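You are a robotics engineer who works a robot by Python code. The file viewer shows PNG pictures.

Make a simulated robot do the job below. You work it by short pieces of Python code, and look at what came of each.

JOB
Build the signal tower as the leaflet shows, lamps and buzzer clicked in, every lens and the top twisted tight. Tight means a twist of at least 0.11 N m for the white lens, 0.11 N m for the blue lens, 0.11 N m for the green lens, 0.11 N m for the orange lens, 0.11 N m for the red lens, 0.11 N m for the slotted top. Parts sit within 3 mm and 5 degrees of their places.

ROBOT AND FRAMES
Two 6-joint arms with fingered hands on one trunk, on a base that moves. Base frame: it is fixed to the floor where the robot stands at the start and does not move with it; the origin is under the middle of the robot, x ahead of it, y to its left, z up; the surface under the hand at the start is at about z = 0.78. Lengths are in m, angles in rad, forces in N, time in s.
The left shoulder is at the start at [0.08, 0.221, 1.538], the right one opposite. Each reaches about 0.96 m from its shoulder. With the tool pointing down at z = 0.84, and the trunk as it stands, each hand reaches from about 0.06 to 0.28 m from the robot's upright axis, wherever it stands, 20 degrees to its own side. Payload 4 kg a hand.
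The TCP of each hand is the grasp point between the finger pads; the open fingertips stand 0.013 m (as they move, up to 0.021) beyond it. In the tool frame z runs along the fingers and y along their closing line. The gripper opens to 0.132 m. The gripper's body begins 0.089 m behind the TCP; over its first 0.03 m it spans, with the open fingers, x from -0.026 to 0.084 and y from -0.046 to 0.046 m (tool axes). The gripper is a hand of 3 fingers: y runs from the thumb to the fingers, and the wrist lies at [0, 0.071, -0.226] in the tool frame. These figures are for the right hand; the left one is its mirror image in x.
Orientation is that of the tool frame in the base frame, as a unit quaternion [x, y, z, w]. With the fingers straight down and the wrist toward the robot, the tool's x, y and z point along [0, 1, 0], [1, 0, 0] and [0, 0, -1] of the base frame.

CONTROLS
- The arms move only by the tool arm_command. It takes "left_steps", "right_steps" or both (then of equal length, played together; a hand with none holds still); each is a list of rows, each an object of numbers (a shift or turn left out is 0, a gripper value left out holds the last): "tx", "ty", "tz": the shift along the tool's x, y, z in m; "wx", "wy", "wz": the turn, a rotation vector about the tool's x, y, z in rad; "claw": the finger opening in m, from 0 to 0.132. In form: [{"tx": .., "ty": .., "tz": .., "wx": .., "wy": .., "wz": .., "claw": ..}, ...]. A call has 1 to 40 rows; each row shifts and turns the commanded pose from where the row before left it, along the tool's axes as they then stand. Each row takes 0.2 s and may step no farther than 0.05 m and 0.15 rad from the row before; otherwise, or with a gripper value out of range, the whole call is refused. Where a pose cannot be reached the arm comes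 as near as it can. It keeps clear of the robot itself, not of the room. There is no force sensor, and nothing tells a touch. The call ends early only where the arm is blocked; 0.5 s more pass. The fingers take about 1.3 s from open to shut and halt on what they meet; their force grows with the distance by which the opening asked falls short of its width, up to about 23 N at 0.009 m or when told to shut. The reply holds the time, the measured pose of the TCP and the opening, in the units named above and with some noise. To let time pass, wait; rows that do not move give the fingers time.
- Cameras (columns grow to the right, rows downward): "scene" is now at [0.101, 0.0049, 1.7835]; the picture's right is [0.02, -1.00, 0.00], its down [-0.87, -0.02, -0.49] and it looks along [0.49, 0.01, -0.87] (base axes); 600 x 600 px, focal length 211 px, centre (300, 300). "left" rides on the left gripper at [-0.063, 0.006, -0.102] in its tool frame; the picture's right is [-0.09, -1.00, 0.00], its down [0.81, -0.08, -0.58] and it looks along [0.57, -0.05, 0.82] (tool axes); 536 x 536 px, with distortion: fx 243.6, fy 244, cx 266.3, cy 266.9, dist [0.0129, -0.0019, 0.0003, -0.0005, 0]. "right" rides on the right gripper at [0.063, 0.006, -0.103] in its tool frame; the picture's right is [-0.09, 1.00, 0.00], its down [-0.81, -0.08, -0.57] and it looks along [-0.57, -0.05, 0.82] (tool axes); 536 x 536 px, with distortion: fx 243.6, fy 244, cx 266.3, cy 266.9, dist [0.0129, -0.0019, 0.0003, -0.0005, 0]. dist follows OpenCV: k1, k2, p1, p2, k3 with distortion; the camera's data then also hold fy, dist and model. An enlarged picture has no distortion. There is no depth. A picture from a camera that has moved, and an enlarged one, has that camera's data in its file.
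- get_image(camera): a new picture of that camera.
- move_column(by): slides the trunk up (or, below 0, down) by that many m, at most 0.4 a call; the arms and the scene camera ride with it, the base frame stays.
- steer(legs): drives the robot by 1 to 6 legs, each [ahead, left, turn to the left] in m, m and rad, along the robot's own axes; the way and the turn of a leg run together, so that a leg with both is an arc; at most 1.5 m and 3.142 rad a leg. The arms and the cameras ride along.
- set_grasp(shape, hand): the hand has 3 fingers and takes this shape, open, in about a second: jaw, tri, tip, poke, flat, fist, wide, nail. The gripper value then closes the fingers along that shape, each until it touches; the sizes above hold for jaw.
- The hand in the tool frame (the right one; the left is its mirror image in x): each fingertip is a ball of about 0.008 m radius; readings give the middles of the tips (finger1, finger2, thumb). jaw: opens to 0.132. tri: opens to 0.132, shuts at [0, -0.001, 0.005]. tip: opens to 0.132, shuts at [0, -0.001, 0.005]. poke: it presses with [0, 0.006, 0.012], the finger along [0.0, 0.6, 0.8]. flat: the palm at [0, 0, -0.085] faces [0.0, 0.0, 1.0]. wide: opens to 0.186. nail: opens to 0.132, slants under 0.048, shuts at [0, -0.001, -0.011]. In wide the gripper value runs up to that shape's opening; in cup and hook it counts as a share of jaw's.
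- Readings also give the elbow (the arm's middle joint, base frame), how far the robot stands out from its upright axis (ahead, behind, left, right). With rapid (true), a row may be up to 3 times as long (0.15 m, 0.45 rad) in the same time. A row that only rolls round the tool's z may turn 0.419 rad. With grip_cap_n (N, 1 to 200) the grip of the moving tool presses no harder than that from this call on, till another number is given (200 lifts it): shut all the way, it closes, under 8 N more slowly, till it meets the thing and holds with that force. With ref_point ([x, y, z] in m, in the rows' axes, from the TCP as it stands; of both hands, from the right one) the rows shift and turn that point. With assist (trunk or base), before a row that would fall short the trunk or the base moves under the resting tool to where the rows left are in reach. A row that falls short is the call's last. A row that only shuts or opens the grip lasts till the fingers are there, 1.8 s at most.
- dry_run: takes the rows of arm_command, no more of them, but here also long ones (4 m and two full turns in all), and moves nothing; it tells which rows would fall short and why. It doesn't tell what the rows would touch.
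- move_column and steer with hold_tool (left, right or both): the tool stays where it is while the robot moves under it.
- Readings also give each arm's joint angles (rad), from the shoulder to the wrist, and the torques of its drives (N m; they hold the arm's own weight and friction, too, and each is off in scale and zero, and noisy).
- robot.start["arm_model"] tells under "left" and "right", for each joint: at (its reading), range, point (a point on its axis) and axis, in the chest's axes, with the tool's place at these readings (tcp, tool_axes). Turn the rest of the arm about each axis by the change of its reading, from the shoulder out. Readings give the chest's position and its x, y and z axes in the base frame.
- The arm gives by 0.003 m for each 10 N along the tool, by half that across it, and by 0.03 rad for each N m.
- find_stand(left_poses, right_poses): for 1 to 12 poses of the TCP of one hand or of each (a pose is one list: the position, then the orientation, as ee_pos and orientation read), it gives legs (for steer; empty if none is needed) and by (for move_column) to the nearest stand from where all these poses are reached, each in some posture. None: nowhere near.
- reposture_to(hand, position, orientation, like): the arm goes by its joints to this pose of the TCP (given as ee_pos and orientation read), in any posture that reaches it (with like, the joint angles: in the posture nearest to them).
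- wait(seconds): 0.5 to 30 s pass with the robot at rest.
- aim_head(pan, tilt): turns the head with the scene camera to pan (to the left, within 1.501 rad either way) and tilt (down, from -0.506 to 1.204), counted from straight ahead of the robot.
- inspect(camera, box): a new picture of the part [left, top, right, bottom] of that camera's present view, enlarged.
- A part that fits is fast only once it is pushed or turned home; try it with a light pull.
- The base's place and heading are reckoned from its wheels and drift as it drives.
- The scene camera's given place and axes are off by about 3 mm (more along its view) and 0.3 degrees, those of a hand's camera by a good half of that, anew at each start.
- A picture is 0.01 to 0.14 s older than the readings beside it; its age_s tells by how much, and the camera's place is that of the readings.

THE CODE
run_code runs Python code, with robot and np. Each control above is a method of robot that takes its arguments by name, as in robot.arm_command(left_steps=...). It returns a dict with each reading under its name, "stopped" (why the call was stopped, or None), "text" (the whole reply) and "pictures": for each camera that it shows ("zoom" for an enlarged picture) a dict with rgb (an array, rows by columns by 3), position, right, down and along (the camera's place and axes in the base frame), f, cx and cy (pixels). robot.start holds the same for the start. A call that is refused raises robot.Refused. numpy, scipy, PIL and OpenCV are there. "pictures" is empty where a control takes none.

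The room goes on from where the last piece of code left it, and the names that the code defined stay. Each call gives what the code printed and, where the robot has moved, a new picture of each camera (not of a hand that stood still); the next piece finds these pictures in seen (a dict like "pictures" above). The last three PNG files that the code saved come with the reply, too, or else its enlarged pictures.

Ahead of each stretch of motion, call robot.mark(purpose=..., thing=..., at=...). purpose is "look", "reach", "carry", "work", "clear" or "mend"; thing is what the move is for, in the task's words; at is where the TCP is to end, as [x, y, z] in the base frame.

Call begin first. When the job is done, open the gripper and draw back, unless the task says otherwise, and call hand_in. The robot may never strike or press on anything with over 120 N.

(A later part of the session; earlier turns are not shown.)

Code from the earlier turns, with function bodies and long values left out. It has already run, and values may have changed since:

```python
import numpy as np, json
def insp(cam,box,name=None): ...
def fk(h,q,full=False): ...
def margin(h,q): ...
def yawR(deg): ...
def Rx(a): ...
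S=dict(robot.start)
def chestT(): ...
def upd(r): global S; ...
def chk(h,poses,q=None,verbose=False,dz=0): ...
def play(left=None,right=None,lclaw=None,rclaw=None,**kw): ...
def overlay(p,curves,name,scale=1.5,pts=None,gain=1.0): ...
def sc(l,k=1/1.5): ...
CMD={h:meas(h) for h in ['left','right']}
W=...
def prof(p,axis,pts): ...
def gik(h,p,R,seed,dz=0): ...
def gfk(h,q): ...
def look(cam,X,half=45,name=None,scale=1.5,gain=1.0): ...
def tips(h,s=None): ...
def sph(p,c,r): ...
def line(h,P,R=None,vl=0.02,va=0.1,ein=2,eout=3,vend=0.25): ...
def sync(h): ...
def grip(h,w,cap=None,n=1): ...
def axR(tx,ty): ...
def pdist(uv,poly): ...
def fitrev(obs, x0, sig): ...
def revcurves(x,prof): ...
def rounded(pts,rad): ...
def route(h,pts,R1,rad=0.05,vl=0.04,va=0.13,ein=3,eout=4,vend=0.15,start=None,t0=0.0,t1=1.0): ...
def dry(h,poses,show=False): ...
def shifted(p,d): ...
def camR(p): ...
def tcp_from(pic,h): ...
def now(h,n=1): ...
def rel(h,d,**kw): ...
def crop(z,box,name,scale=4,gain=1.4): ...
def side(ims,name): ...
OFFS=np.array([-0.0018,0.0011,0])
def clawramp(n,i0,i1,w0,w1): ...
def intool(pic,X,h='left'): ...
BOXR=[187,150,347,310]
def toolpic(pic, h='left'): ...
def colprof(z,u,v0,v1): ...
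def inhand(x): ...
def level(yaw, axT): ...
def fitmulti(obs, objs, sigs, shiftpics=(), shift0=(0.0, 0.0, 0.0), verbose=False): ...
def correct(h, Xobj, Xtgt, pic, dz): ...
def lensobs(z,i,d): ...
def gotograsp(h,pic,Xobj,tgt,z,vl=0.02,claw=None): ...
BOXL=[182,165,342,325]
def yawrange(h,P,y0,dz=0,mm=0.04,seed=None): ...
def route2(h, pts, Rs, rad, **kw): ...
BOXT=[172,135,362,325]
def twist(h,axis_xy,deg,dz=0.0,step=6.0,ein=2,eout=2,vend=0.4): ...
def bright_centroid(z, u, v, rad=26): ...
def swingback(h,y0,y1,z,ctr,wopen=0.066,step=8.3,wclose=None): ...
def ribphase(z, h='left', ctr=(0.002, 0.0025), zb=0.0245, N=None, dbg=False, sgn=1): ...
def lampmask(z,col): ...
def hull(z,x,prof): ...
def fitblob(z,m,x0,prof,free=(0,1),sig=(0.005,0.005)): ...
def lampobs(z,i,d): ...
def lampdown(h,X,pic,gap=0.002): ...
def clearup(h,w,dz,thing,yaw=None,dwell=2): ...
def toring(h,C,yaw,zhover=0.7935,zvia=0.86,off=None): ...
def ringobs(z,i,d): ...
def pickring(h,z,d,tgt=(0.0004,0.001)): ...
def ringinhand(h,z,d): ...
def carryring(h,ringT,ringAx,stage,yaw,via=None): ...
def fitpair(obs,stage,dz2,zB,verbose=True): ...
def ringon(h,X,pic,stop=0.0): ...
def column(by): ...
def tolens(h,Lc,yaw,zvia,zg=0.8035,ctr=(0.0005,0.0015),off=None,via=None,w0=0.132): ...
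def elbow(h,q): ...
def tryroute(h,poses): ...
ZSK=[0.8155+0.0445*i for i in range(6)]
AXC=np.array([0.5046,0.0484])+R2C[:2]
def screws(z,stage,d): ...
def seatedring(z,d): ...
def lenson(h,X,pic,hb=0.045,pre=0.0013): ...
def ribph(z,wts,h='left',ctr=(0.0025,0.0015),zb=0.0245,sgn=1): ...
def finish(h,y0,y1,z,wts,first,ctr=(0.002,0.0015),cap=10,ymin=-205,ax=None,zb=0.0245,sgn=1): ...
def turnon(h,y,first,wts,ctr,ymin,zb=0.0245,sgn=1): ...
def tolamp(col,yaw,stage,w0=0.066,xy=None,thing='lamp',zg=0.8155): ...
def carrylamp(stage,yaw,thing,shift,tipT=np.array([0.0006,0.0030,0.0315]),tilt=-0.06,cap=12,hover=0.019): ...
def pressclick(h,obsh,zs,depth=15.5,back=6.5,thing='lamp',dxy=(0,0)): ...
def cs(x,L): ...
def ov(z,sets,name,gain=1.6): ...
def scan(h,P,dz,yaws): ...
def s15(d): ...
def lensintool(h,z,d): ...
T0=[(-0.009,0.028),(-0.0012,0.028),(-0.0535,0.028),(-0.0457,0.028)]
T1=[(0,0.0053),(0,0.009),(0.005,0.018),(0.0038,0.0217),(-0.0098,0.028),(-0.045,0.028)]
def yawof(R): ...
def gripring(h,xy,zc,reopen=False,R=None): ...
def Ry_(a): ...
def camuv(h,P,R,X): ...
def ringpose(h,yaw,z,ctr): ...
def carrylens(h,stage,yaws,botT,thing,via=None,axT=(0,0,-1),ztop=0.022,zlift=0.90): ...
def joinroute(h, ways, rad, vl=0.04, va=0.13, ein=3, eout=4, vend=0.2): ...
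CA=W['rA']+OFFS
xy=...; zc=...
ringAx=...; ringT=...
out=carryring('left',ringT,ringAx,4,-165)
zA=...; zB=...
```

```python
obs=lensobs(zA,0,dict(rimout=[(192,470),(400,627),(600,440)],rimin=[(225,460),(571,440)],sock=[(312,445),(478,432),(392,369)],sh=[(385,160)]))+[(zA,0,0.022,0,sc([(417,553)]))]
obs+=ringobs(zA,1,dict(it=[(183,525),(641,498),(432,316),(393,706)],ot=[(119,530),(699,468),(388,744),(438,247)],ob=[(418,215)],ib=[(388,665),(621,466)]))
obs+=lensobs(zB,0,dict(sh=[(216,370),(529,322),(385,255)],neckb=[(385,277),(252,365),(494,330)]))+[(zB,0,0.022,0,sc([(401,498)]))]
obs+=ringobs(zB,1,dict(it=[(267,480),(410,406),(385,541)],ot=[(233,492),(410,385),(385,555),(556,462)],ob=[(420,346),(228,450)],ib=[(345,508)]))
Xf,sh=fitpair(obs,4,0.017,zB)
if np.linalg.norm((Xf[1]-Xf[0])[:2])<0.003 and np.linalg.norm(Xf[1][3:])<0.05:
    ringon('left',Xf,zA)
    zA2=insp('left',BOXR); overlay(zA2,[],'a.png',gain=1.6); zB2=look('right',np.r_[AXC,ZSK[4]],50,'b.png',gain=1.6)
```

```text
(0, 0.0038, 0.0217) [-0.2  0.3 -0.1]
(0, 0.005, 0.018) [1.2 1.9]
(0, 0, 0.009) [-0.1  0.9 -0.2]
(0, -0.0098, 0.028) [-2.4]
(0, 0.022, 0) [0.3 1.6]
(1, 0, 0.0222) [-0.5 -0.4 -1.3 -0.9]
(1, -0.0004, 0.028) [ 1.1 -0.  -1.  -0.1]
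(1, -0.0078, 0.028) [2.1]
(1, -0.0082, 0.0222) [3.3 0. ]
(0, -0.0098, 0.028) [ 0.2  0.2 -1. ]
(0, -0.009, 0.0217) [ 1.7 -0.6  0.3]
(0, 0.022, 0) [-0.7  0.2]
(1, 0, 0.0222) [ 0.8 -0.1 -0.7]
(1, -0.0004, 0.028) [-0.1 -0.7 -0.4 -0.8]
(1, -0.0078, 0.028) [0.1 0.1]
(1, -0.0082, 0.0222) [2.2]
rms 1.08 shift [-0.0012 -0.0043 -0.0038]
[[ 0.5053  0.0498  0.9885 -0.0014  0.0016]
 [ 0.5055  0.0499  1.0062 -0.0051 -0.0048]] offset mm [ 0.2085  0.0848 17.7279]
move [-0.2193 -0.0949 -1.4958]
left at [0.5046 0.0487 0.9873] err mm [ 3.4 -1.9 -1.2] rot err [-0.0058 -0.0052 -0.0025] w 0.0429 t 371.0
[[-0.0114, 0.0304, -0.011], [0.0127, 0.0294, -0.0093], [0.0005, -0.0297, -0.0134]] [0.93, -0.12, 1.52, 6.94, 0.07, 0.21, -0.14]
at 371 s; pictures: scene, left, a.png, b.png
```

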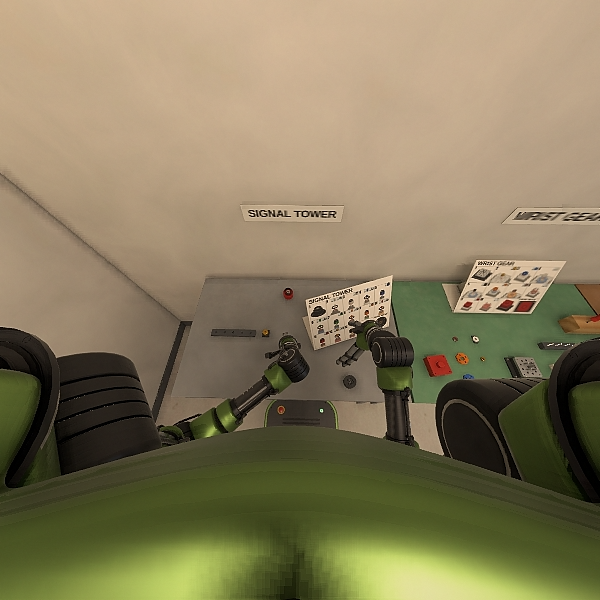

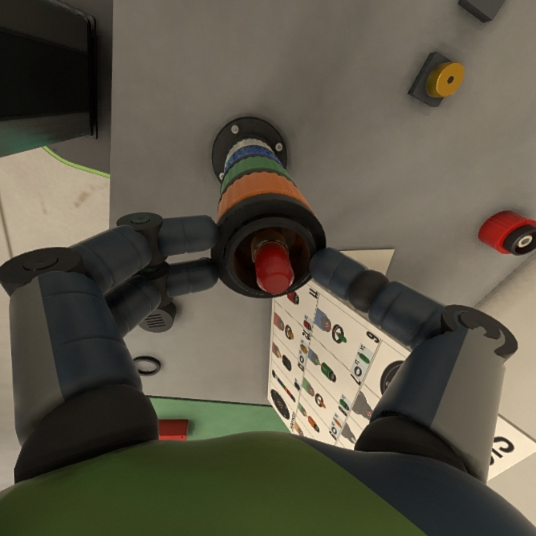

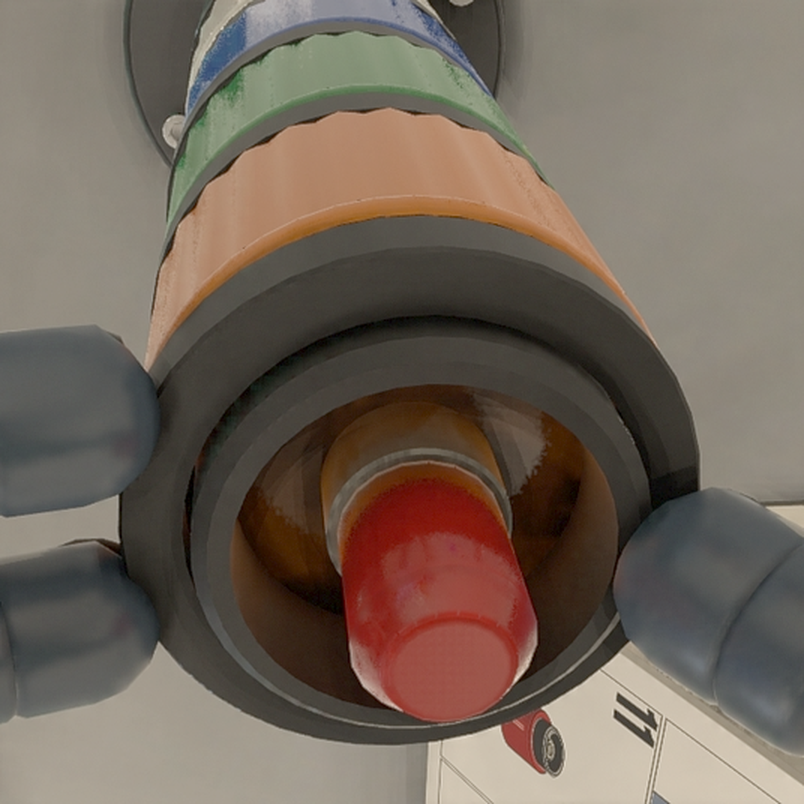

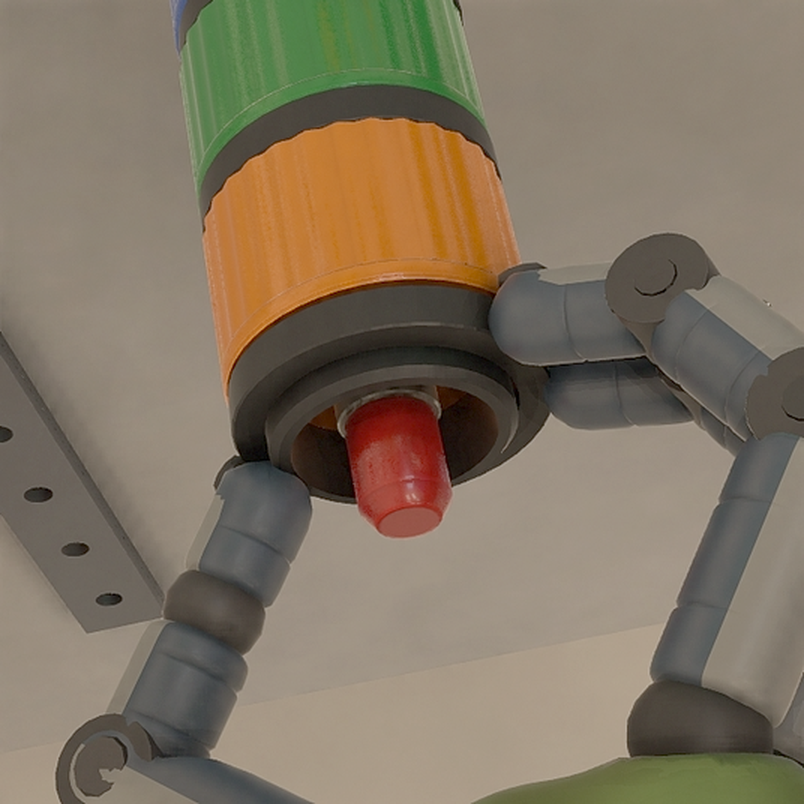

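```python
clearup('left',0.056,0.06,'ring',yaw=-163,dwell=3)
zS=look('right',np.r_[AXC,ZSK[4]],40,'b.png',gain=1.6)
Lr=W['red']+OFFS; print(Lr)
c,A=chestT()
for dz in (-0.16,-0.19,-0.22,-0.25):
    for yaw in (-150,-165,-180):
        q,e=gik('left',np.array([0.902,0.083,0.8045]),yawR(yaw),[0.2,0.3,0.8,-0.4,-0.8,-2.2],dz)
        pts=[c+[0,0,dz]+A@p for p in fk('left',q,True)[2]]
        print(dz,yaw,round(e,4),round(margin('left',q),2),np.round(q,2),'elbow',np.round(pts[2],3),'wrist',np.round(pts[4],3))
zRl=look('left',np.r_[Lr[:2],0.81],30,'a.png',gain=1.4)
```

```text
left at [0.5052 0.0507 1.0474] err mm [ 4.   0.1 -1.1] rot err [-0.0068 -0.0024 -0.0029] w 0.056 t 373.8
[0.9034 0.0814 0.825 ]
-0.16 -150 0.0033 0.23 [-0.28  0.87  0.26 -0.74 -0.75 -1.87] elbow [0.556 0.131 1.212] wrist [0.838 0.049 1.032]
-0.16 -165 0.0001 0.44 [-0.26  0.76  0.47 -0.53 -0.68 -2.29] elbow [0.534 0.144 1.179] wrist [0.834 0.065 1.03 ]
-0.16 -180 0.0 0.25 [-0.23  0.7   0.57 -0.26 -0.61 -2.75] elbow [0.523 0.155 1.165] wrist [0.831 0.083 1.03 ]
-0.19 -150 0.0 0.55 [-0.28  0.75  0.59 -0.62 -0.91 -2.05] elbow [0.53  0.138 1.147] wrist [0.841 0.048 1.03 ]
-0.19 -165 0.0 0.6 [-0.26  0.68  0.71 -0.45 -0.82 -2.4 ] elbow [0.515 0.149 1.128] wrist [0.834 0.065 1.03 ]
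-0.19 -180 0.0001 0.2 [-0.23  0.65  0.77 -0.22 -0.75 -2.8 ] elbow [0.508 0.159 1.119] wrist [0.831 0.083 1.03 ]
-0.22 -150 0.0 0.73 [-0.28  0.7   0.77 -0.57 -1.02 -2.14] elbow [0.518 0.142 1.103] wrist [0.841 0.048 1.03 ]
-0.22 -165 0.0 0.53 [-0.26  0.65  0.86 -0.41 -0.92 -2.47] elbow [0.506 0.152 1.089] wrist [0.834 0.065 1.03 ]
-0.22 -180 0.0 0.17 [-0.23  0.62  0.91 -0.19 -0.85 -2.83] elbow [0.5   0.161 1.082] wrist [0.831 0.083 1.03 ]
-0.25 -150 0.0 0.8 [-0.28  0.68  0.89 -0.54 -1.11 -2.2 ] elbow [0.512 0.143 1.067] wrist [0.841 0.048 1.03 ]
-0.25 -165 0.0 0.49 [-0.26  0.63  0.97 -0.38 -1.01 -2.51] elbow [0.502 0.153 1.056] wrist [0.834 0.065 1.03 ]
-0.25 -180 0.0 0.15 [-0.23  0.61  1.02 -0.18 -0.95 -2.86] elbow [0.497 0.162 1.049] wrist [0.831 0.083 1.03 ]
at 374 s; pictures: scene, left, b.png, a.png
```

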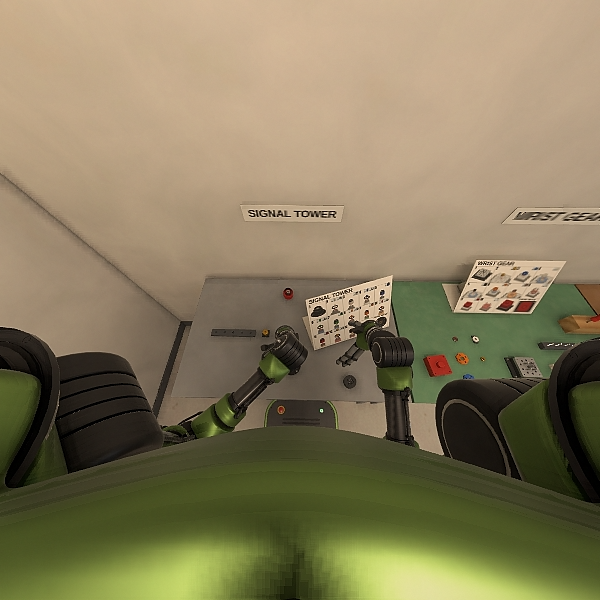

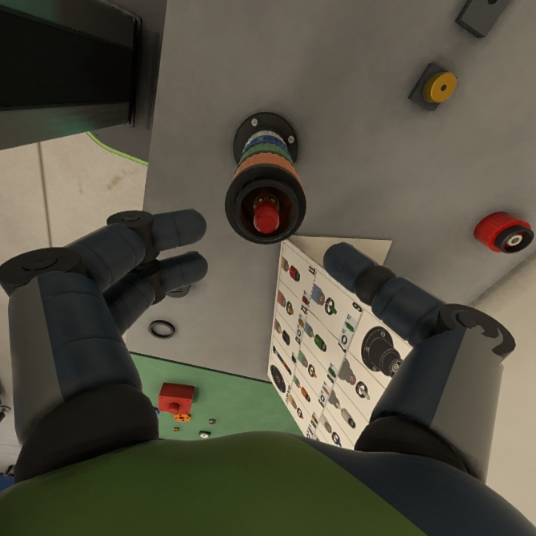

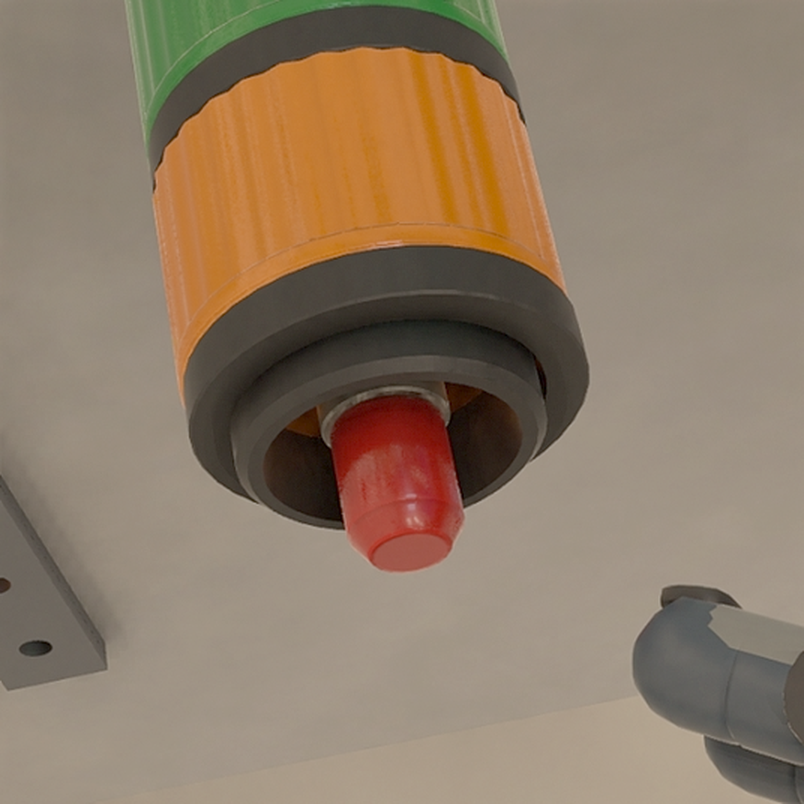

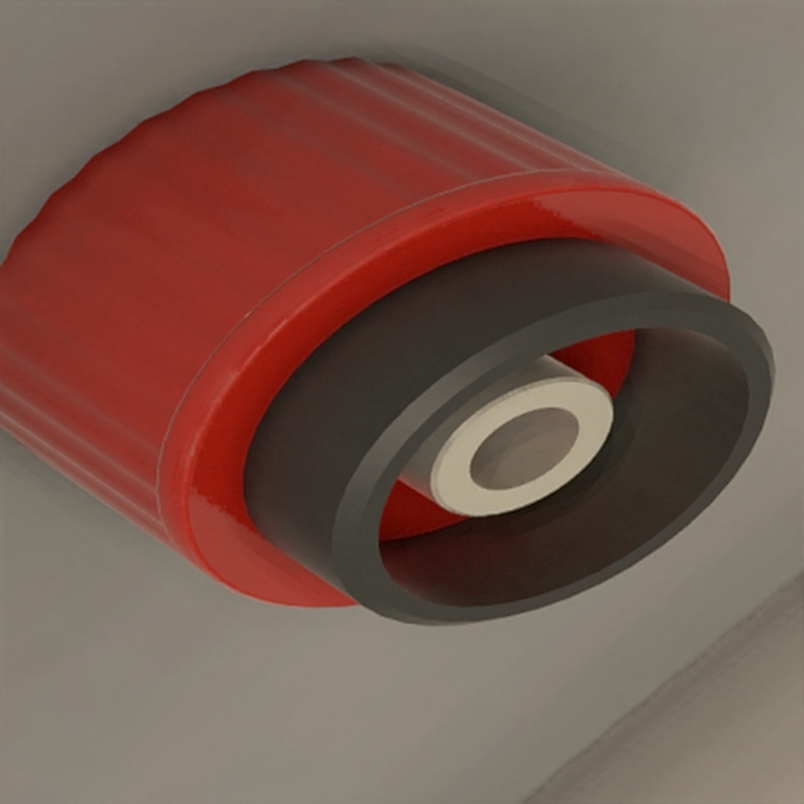

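```python
obs=lensobs(zRl,0,dict(hole=[(470,470),(578,427),(548,408),(497,490)],sock=[(431,480),(613,410),(475,517)],rimin=[(378,540),(749,385),(660,328),(460,606)],rimout=[(332,555),(775,375),(670,293),(445,625)]))
Xr,_=fitmulti(obs,[[0.9034,0.0814,0.8205,0,0]],[[.02,.02,.001,.002,.002]],verbose=True); print(Xr)
ps=robot.get_image(camera='scene')['pictures']['scene']; zs_=insp('scene',[260,260,340,340],None); overlay(zs_,[],'a.png',scale=1.3)
def hit(p,u,v,z):
    d=np.array(p['along'])+np.array(p['right'])*(u-p['cx'])/p['f']+np.array(p['down'])*(v-p['cy'])/p['f']; o=np.array(p['position']); return o+d*(z-o[2])/d[2]
pl_=robot.get_image(camera='left')['pictures']['left']
print('leaflet corners',hit(pl_,391,240,0.7755),hit(pl_,289,236,0.7755),'far edge',hit(ps,288,277,0.7755),hit(pl_,500,283,0.7755))
```

```text
(0, 0, 0.0053) [-0.4  0.6 -0.   0.5]
(0, 0, 0.009) [ 0.8 -1.3  0. ]
(0, 0.005, 0.018) [-1.   1.5 -0.2  0.1]
(0, 0.0038, 0.0217) [-0.1 -1.7 -0.4 -1.5]
rms 0.89 shift [0. 0. 0.]
[[0.902  0.0791 0.8194 0.0006 0.0002]]
leaflet corners [ 0.76   -0.0036  0.7755] [ 0.5914 -0.0634  0.7755] far edge [1.0384 0.0881 0.7755] [ 1.0222 -0.0018  0.7755]
at 374 s; pictures: a.png
```

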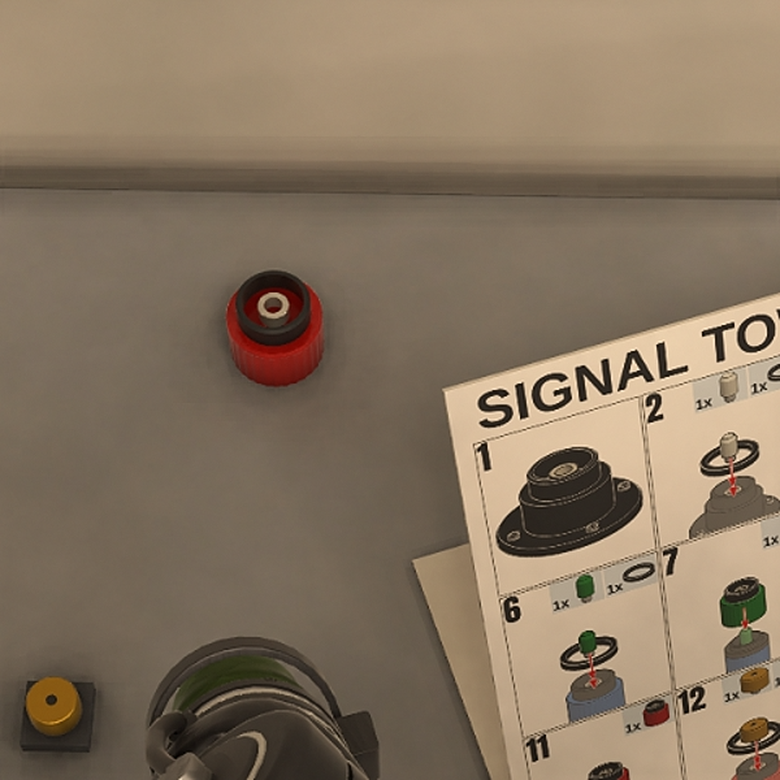

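```python
Lr=np.array([0.9027,0.0803]); Rg=yawR(-170); Pg=np.r_[Lr+[-0.003,0.002],0.8045]-Rg@[0.0005,0.0015,0]
robot.mark(purpose='reach',thing='red lens',at=Pg.tolist())
upd(robot.set_grasp(shape='jaw',hand='left'))
poses=route('left',[np.array([0.70,0.095,1.05]),np.r_[Pg[:2],1.022]],Rg,rad=0.15,eout=3,vend=0.3); chk('left',poses)
if dry('left',poses):
    play(left=poses,lclaw=clawramp(len(poses),2,8,0.132,0.076))
    column(-0.17)
    zA=insp('left',BOXL); overlay(zA,[],'a.png',scale=1,gain=1.4)
```

```text
chk left: n=13 margin 0.403 err 0.0000 maxdq 0.17 elbow z 1.208 qend [-0.25  0.63  0.88 -0.35 -0.89 -2.58]
left at [0.9042 0.0808 1.0207] err mm [ 3.1 -2.3 -1.3] rot err [-0.0082 -0.0036 -0.0004] w 0.0762 t 378.2
left err [ 2.4 -3.4 -1.3]
right err [ 0.4 -0.8 -2.1]
column -0.1704000000000001 [-0.668, 0.172]
at 381 s; pictures: scene, right, left, a.png
```

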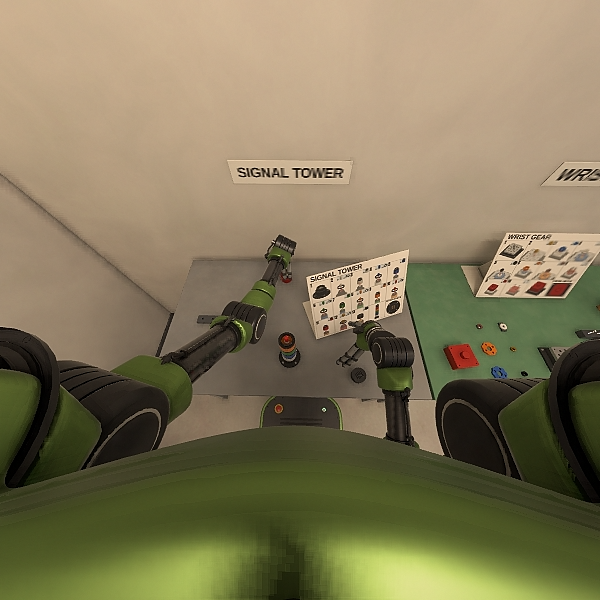

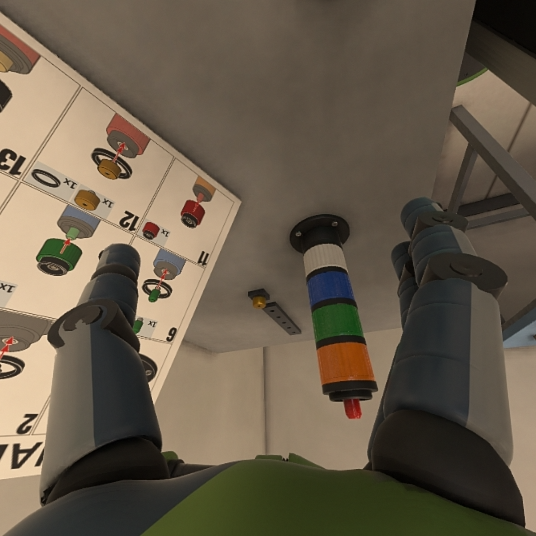

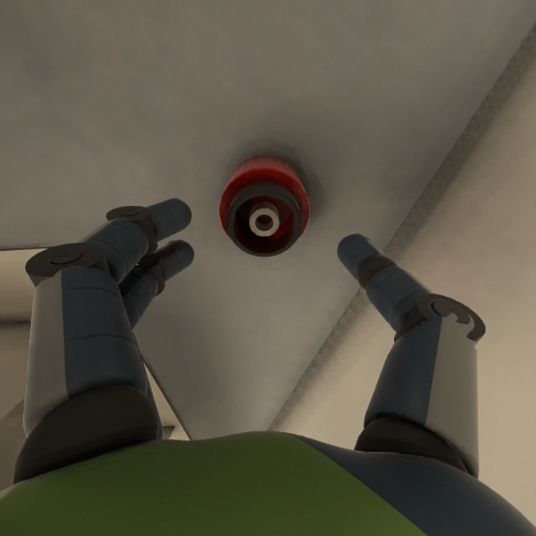

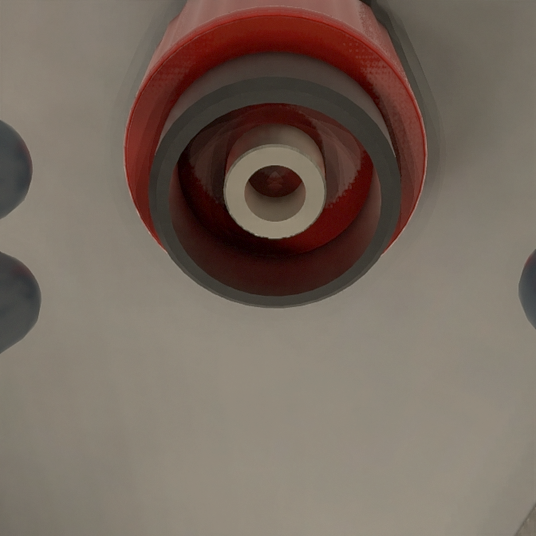

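```python
v=lensintool('left',zA,dict(hole=[(244,193),(306,193),(275,165),(275,222)],sock=[(223,191),(327,191),(275,239)],rimin=[(168,198),(382,198),(275,102),(275,296)],rimout=[(149,192),(401,192),(275,77),(275,308)],sh=[(124,152),(427,152)]))
p0,R0=CMD['left']; Pg=p0+R0@(v-np.array([0.0012,0.0018,-0.0185])); print(Pg)
poses=line('left',Pg,vl=0.018,ein=2,eout=3,vend=0.25); chk('left',poses)
if dry('left',poses) and 0.80<Pg[2]<0.81:
    play(left=poses); grip('left',0,cap=12)
    zA=insp('left',BOXL); overlay(zA,[],'a.png',scale=1,gain=1.4)
```

```text
(0, 0, 0.0053) [0.9 0.7 0.3 1.1]
(0, 0, 0.009) [ 0.9  0.6 -0.2]
(0, 0.005, 0.018) [1.1 1.4 0.3 0.2]
(0, 0.0038, 0.0217) [-0.9 -0.6 -0.6 -1.2]
(0, -0.0098, 0.028) [-0.3 -0.3]
rms 0.78 shift [0. 0. 0.]
socket in tool [-0.0016  0.0019  0.0302]
[0.9005 0.0858 0.8033]
chk left: n=5 margin 0.432 err 0.0000 maxdq 0.08 elbow z 1.138 qend [-0.25  0.69  0.62 -0.41 -0.71 -2.49]
left at [0.9046 0.0835 0.8022] err mm [ 4.1 -2.3 -1.1] rot err [-0.0082 -0.0036 -0.0004] w 0.0763 t 382.4
left grip w 0.0489 tips [[-0.012, 0.0321, 0.0053], [0.0118, 0.0325, 0.0051], [0.0002, -0.0328, 0.0042]] at [0.9015 0.0842 0.8009] err [ 1.  -1.6 -2.4] t 384.4
at 384 s; pictures: scene, left, a.png
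```

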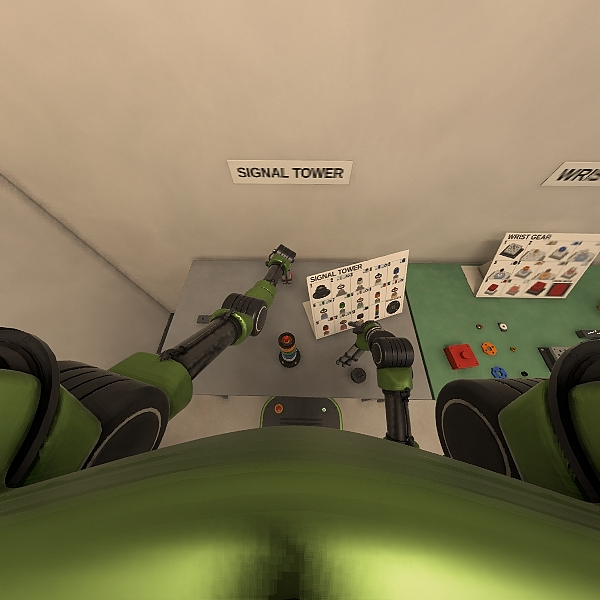

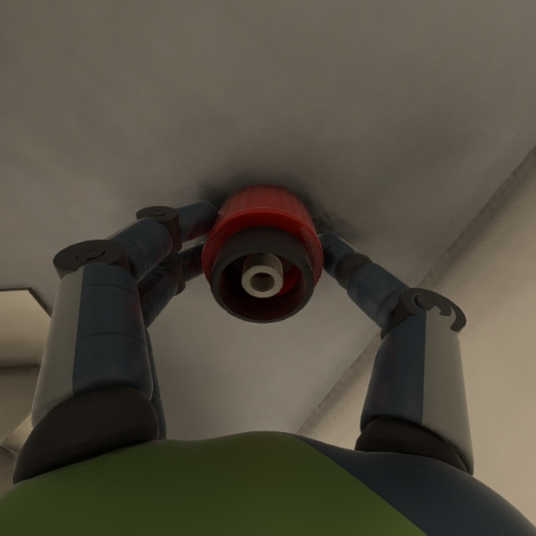

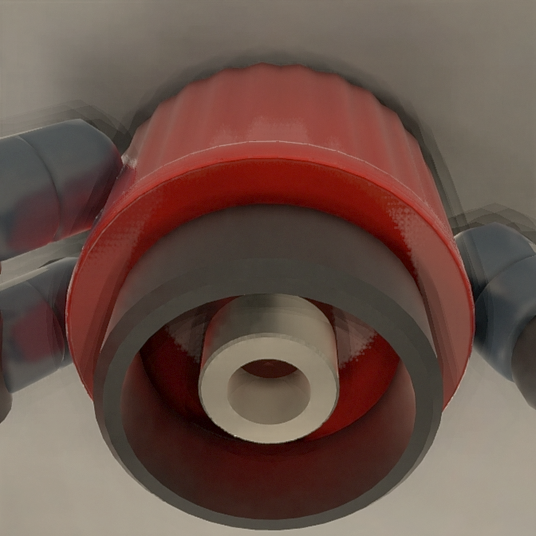

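```python
v=lensintool('left',zA,dict(hole=[(228,392),(311,392),(269,359),(269,425)],sock=[(199,388),(339,388),(269,444)],rimin=[(122,405),(416,405),(269,293),(269,521)],rimout=[(94,392),(444,392),(269,255),(269,531)],neckb=[(269,204)],sh=[(66,318),(474,318)]))
botT=v+np.array([0,0,0.045]); print(botT)
robot.mark(purpose='carry',thing='red lens',at=[0.503,0.05,1.02])
column(0.17)
out=carrylens('left',4,(-129,-121),botT,'red lens',via=[np.array([0.72,0.11,1.055])],zlift=0.975)
if out: zA,zB=out
```

```text
(0, 0, 0.0053) [ 0.1  0.2 -0.5  1.6]
(0, 0, 0.009) [ 0.1 -0.7 -0.4]
(0, 0.005, 0.018) [-0.3  0.2 -0.5  2.1]
(0, 0.0038, 0.0217) [-1.1 -0.7  2.8  0.2]
(0, -0.009, 0.0217) [2.3]
(0, -0.0098, 0.028) [-0.8 -1.2]
rms 1.19 shift [0. 0. 0.]
socket in tool [ 0.0025  0.0019 -0.0202]
[0.0025 0.0019 0.0248]
left err [ 3.  -3.  -2.4]
right err [ 0.9 -0.5 -3.9]
column 0.16910000000000003 [-0.838, 0.002]
chk left: n=16 margin 0.074 err 0.0001 maxdq 0.23 elbow z 1.209 qend [-0.83 -0.2   2.01 -0.72 -1.93 -1.5 ]
clearance 0.0151
left at [0.5028 0.0512 1.024 ] err mm [ 1.2 -2.1 -2.3] rot err [-0.0049 -0.0028 -0.0037] w 0.0488 t 390.7
at 391 s; pictures: scene, right, left, a.png, b.png
```

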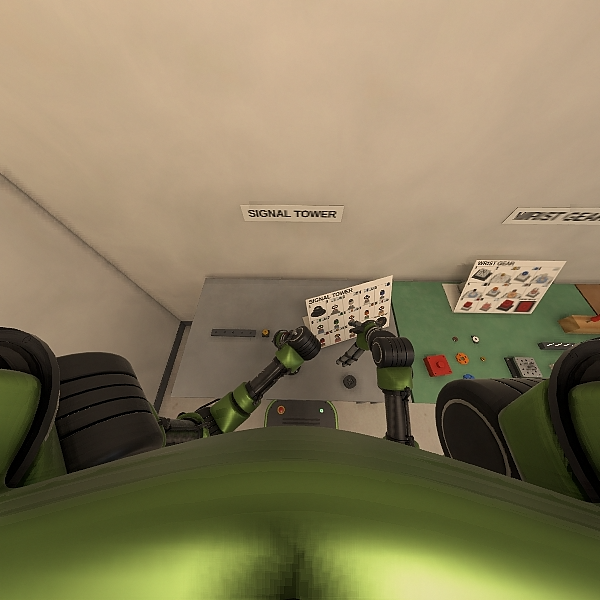

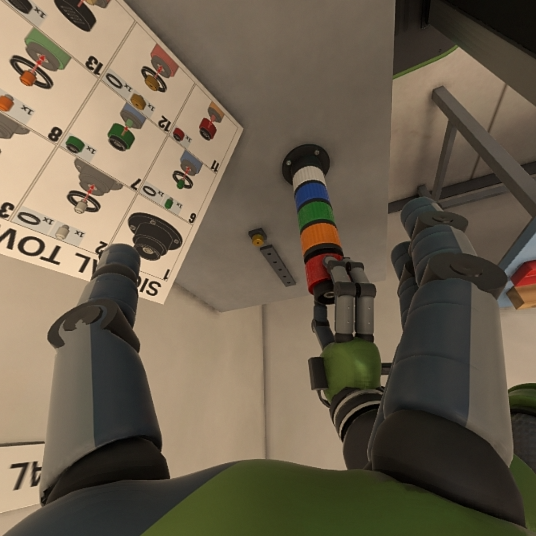

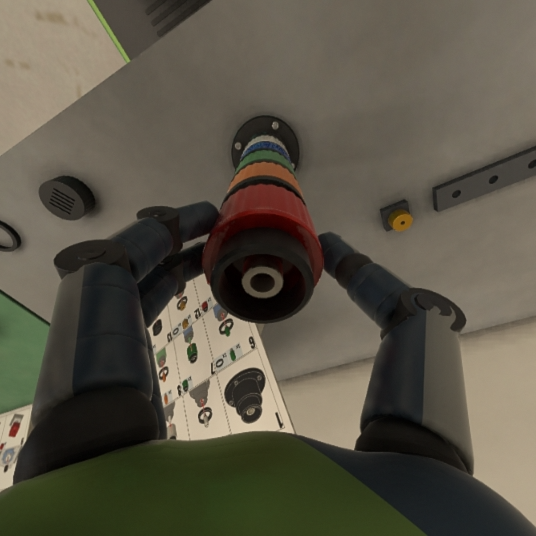

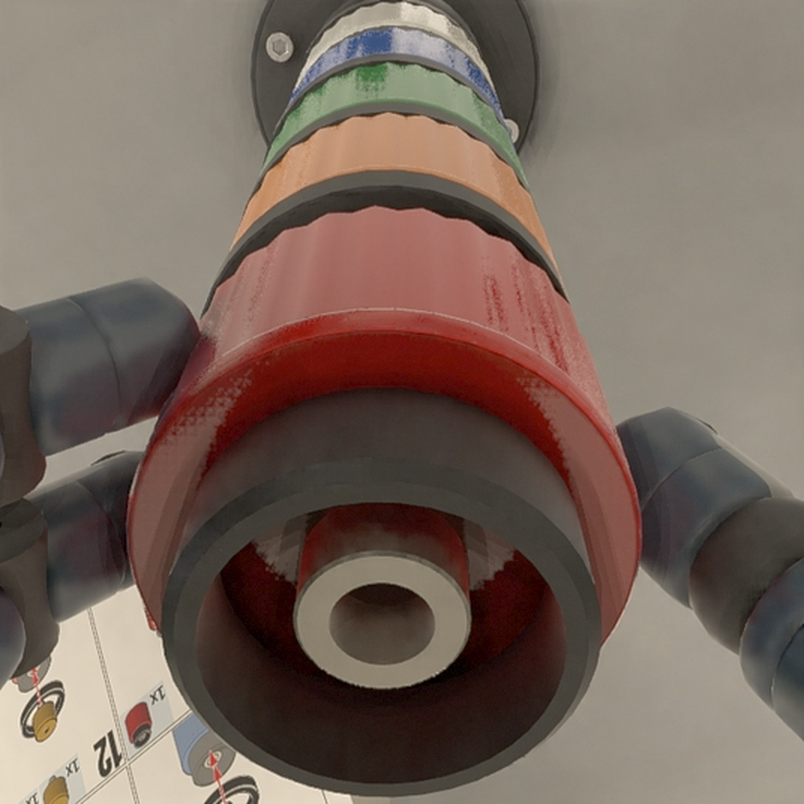

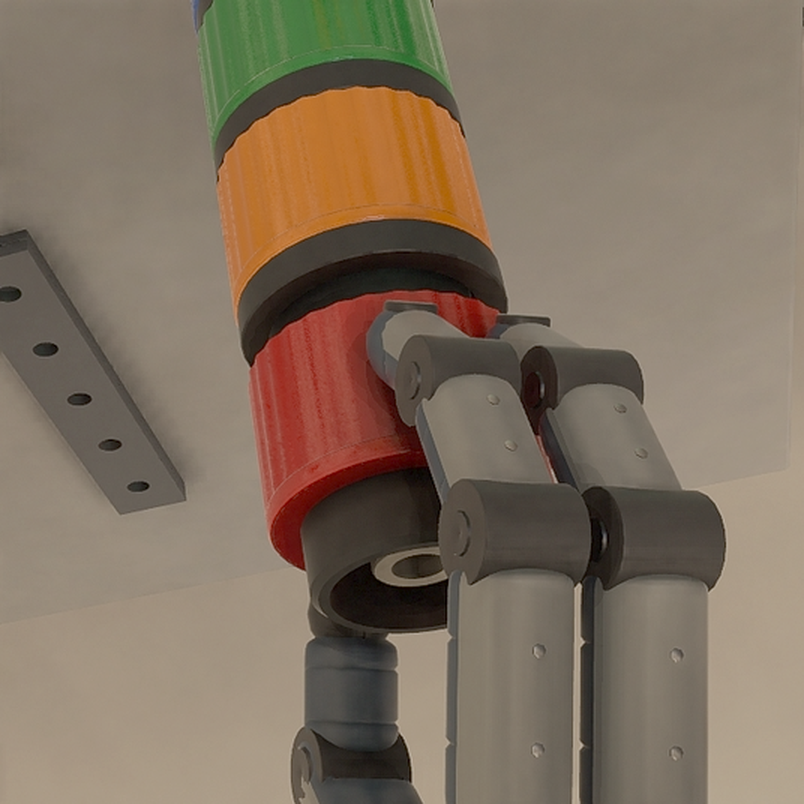

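```python
obs=screws(zA,4,{(-1,-1):(279,46)})+seatedring(zA,dict(b=[(390,170)],t=[(390,186)]))+[(zA,0,-0.0535,0.028,sc([(390,103)]))]
obs+=lensobs(zA,1,dict(hole=[(329,623),(434,623),(381,583),(381,665)],sock=[(294,619),(470,619),(381,689)],rimin=[(196,642),(567,638),(381,502),(381,785)],rimout=[(162,625),(601,620),(381,457),(381,797)],neckb=[(381,388)],sh=[(129,530),(642,527)],bot=[(375,206)]))
obs+=seatedring(zB,dict(b=[(390,219),(237,315)],t=[(390,250),(241,350),(508,300)]))+lensobs(zB,1,dict(bot=[(410,290),(250,378)],sh=[(271,535)],rimout=[(310,590),(400,633)],sock=[(371,570)],hole=[(391,568)]))
Xf,sh=fitpair(obs,4,0.054,zB)
ov(zA,[(cs(Xf[0],T0),'yellow'),(cs(Xf[1],T1),'cyan')],'a.png'); ov(shifted(zB,sh),[(cs(Xf[0],T0),'yellow'),(cs(Xf[1],T1),'cyan')],'b.png')
```

```text
(0, -0.2085, (-0.0262, -0.0262)) [0.3 0.3]
(0, -0.009, 0.028) [0.5]
(0, -0.0012, 0.028) [0.7]
(0, -0.0535, 0.028) [-1.8]
(1, 0, 0.0053) [ 0.7 -0.2 -0.3  1.3]
(1, 0, 0.009) [-0.3 -0.5  0. ]
(1, 0.005, 0.018) [-0.3  0.9 -0.1  1.8]
(1, 0.0038, 0.0217) [-1.6 -1.   0.8  0.2]
(1, -0.009, 0.0217) [1.5]
(1, -0.0098, 0.028) [-1.2 -1.8]
(1, -0.045, 0.028) [1.]
(0, -0.009, 0.028) [-0.2 -0.3]
(0, -0.0012, 0.028) [ 0.1  0.2 -0.5]
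(1, -0.045, 0.028) [ 1.4 -0.5]
(1, -0.0098, 0.028) [-1.8]
(1, 0.0038, 0.0217) [-0.3  1. ]
(1, 0, 0.009) [1.2]
(1, 0, 0.0053) [0.8]
rms 0.94 shift [-0.0035 -0.0024 -0.0052]
[[ 0.5025  0.0484  0.9901  0.0001  0.002 ]
 [ 0.5025  0.0484  1.0443  0.004  -0.0231]] offset mm [-0.0224  0.0268 54.1463]
at 391 s; pictures: a.png, b.png
```

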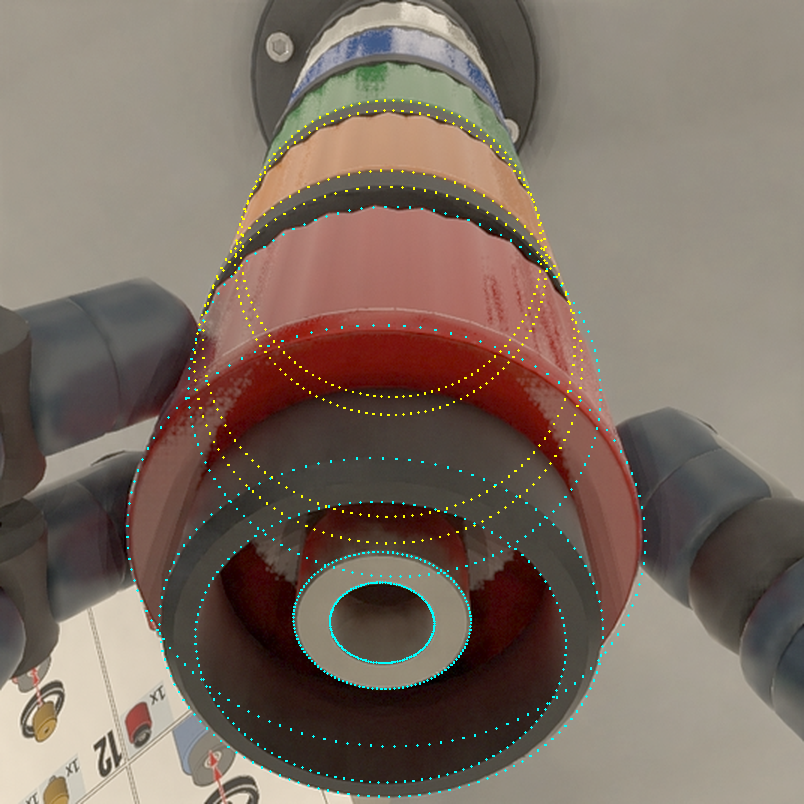

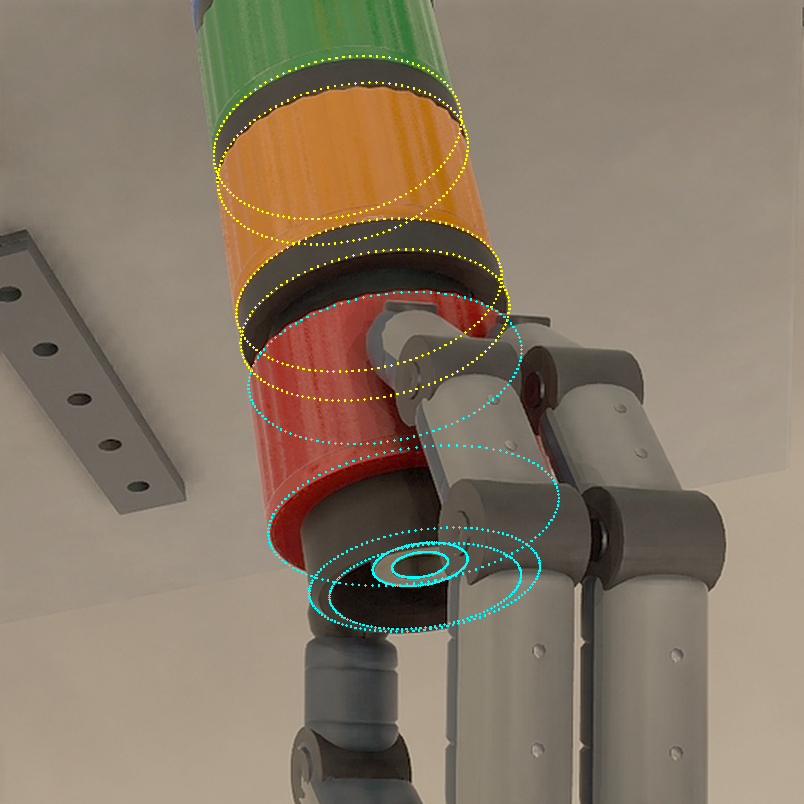

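```python
axC,de=lenson('left',Xf,zA); print(axC,de)
WR=(1,-0.5,-0.5)
if de<0.0042:
    robot.mark(purpose='work',thing='red lens',at=CMD['left'][0].tolist())
    for deg in (88,86,84,82,80):
        poses=twist('left',0.5*(axC+AXC),-deg,dz=-0.0012,step=8); t=tryroute('left',poses); print(deg,t)
        if t[1]>=0.05 and t[3].startswith('every'): break
    play(left=poses); print(S['left_joint torques'],S['left_joint angles']); DEG1=deg
    zA=insp('left',BOXT); overlay(zA,[],'a.png',gain=1.5); zB=look('right',np.r_[AXC,ZSK[4]+0.02],60,'b.png',gain=1.5)
    print(ribph(zA,WR,'left',(0.002,0.0015),0.0248))
```

```text
move [ 0.1059 -0.4441 -1.0628]
left at [0.5035 0.0523 1.0172] err mm [ 1.8 -0.5 -0.1] rot err [-0.0006  0.0006  0.0026] w 0.0482 t 392.8
z error change mm 2.2 [-0.51, 2.8, 1.82, 7.52, -0.14, 0.38, 0.07]
[0.5031 0.0503] 0.002188494257925555
88 (13, -1, np.float64(0.251), 'every row is in reach')
86 (13, 0.02, np.float64(0.251), 'every row is in reach')
84 (12, 0.07, np.float64(0.251), 'every row is in reach')
left at [0.5079 0.0501 1.016 ] err mm [ 2.6 -1.7 -0.1] rot err [-0.0027 -0.0067 -0.0028] w 0.0482 t 395.7
[0.05, 0.94, 1.57, 8.06, 0.48, 0.85, 0.26] [-0.634, -0.403, 0.0, 2.133, -0.127, -1.056, -2.916]
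(30, -4.63, 0.14)
at 396 s; pictures: scene, left, a.png, b.png
```

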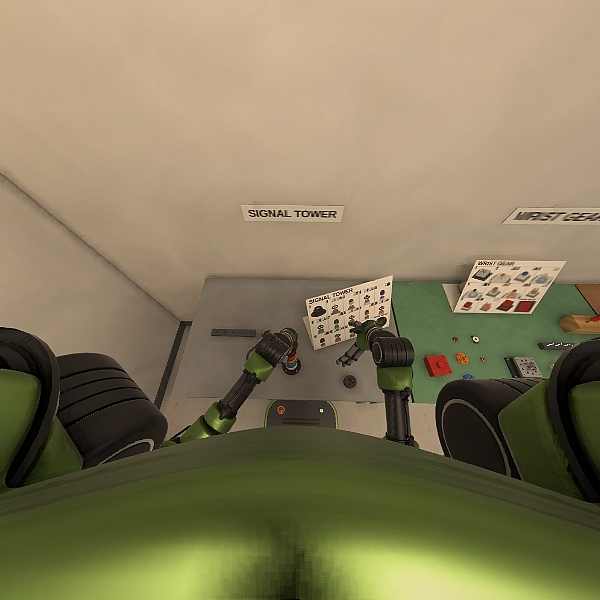

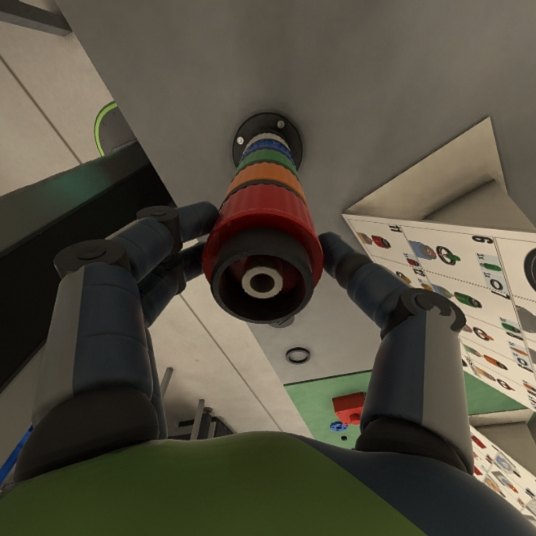

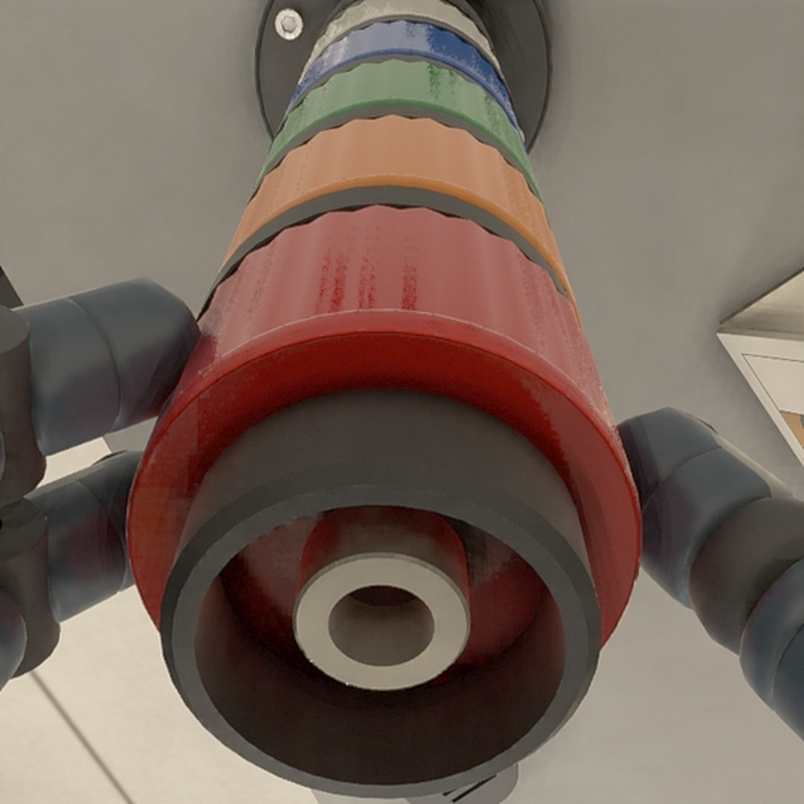

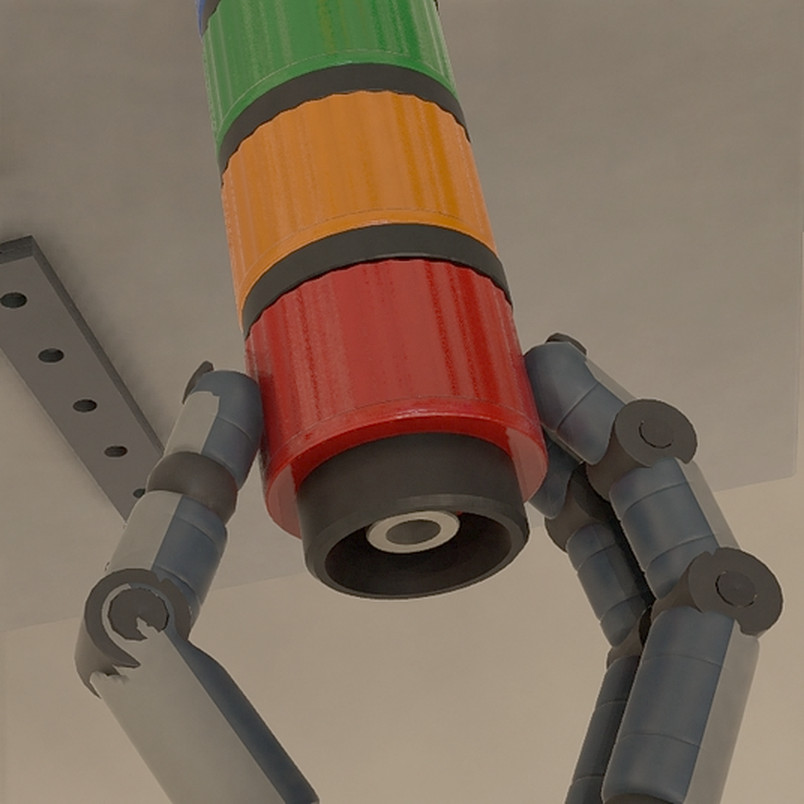

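```python
print([ribph(zA,w,'left',c_,0.0248) for w in [(1,0,-1),(1,-1,0)] for c_ in [(0.002,0.0015),(0.0012,0.0015)]])
zf=CMD['left'][0][2]+0.0015
for y1 in (-116,-117,-118,-119,-120,-122):
    t=tryroute('left',swingback('left',-205,y1,zf,(0.002,0.0015))); print(y1,t)
    if t[1]>=0.04 and t[3].startswith('every'): break
y=finish('left',-205,y1,zf,(1,-1,0),80,ymin=-206,zb=0.0248)
zA=insp('left',BOXT); overlay(zA,[],'a.png',gain=1.5); zB=look('right',np.r_[AXC,ZSK[4]+0.02],60,'b.png',gain=1.5)
```

```text
[(30, 2.27, 0.37), (30, -1.81, 0.36), (30, -3.28, 0.22), (30, -3.32, 0.2)]
-116 (14, 0.04, np.float64(0.24), 'every row is in reach')
chk left: n=14 margin 0.043 err 0.0001 maxdq 0.20 elbow z 1.211 qend [-0.82 -0.18  1.96 -0.7  -1.96 -1.42]
left at [0.5032 0.05   1.0154] err mm [ 1.5 -2.6 -2.2] rot err [-0.0048 -0.003  -0.0022] w 0.0644 t 398.9
left grip w 0.0488 tips [[-0.0123, 0.0316, 0.0052], [0.0117, 0.0334, 0.0048], [0.0005, -0.0338, 0.0041]] at [0.5034 0.0502 1.0151] err [ 1.7 -2.4 -2.5] t 400.5
phase (30, 3.38, 0.24) [0.94, 3.9, 1.35, 8.84, -0.36, 0.27, 0.0]
left at [0.5061 0.051  1.0151] err mm [ 1.3 -0.9 -1.3] rot err [0.     0.     0.0099] w 0.0481 t 403.6
yaw -196 slip mod 12 7.51 amp 0.15 [0.26, 2.2, 1.4, 10.07, 0.01, 1.06, -0.19]
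left at [0.5066 0.0509 1.0152] err mm [ 1.6 -0.8 -1.1] rot err [-0.0028 -0.0066  0.0072] w 0.0483 t 404.8
yaw -203 slip mod 12 6.54 amp 0.24 [-0.28, 1.76, 1.85, 8.75, 0.5, 0.97, -0.07]
TIGHT
at 405 s; pictures: scene, a.png, b.png
```

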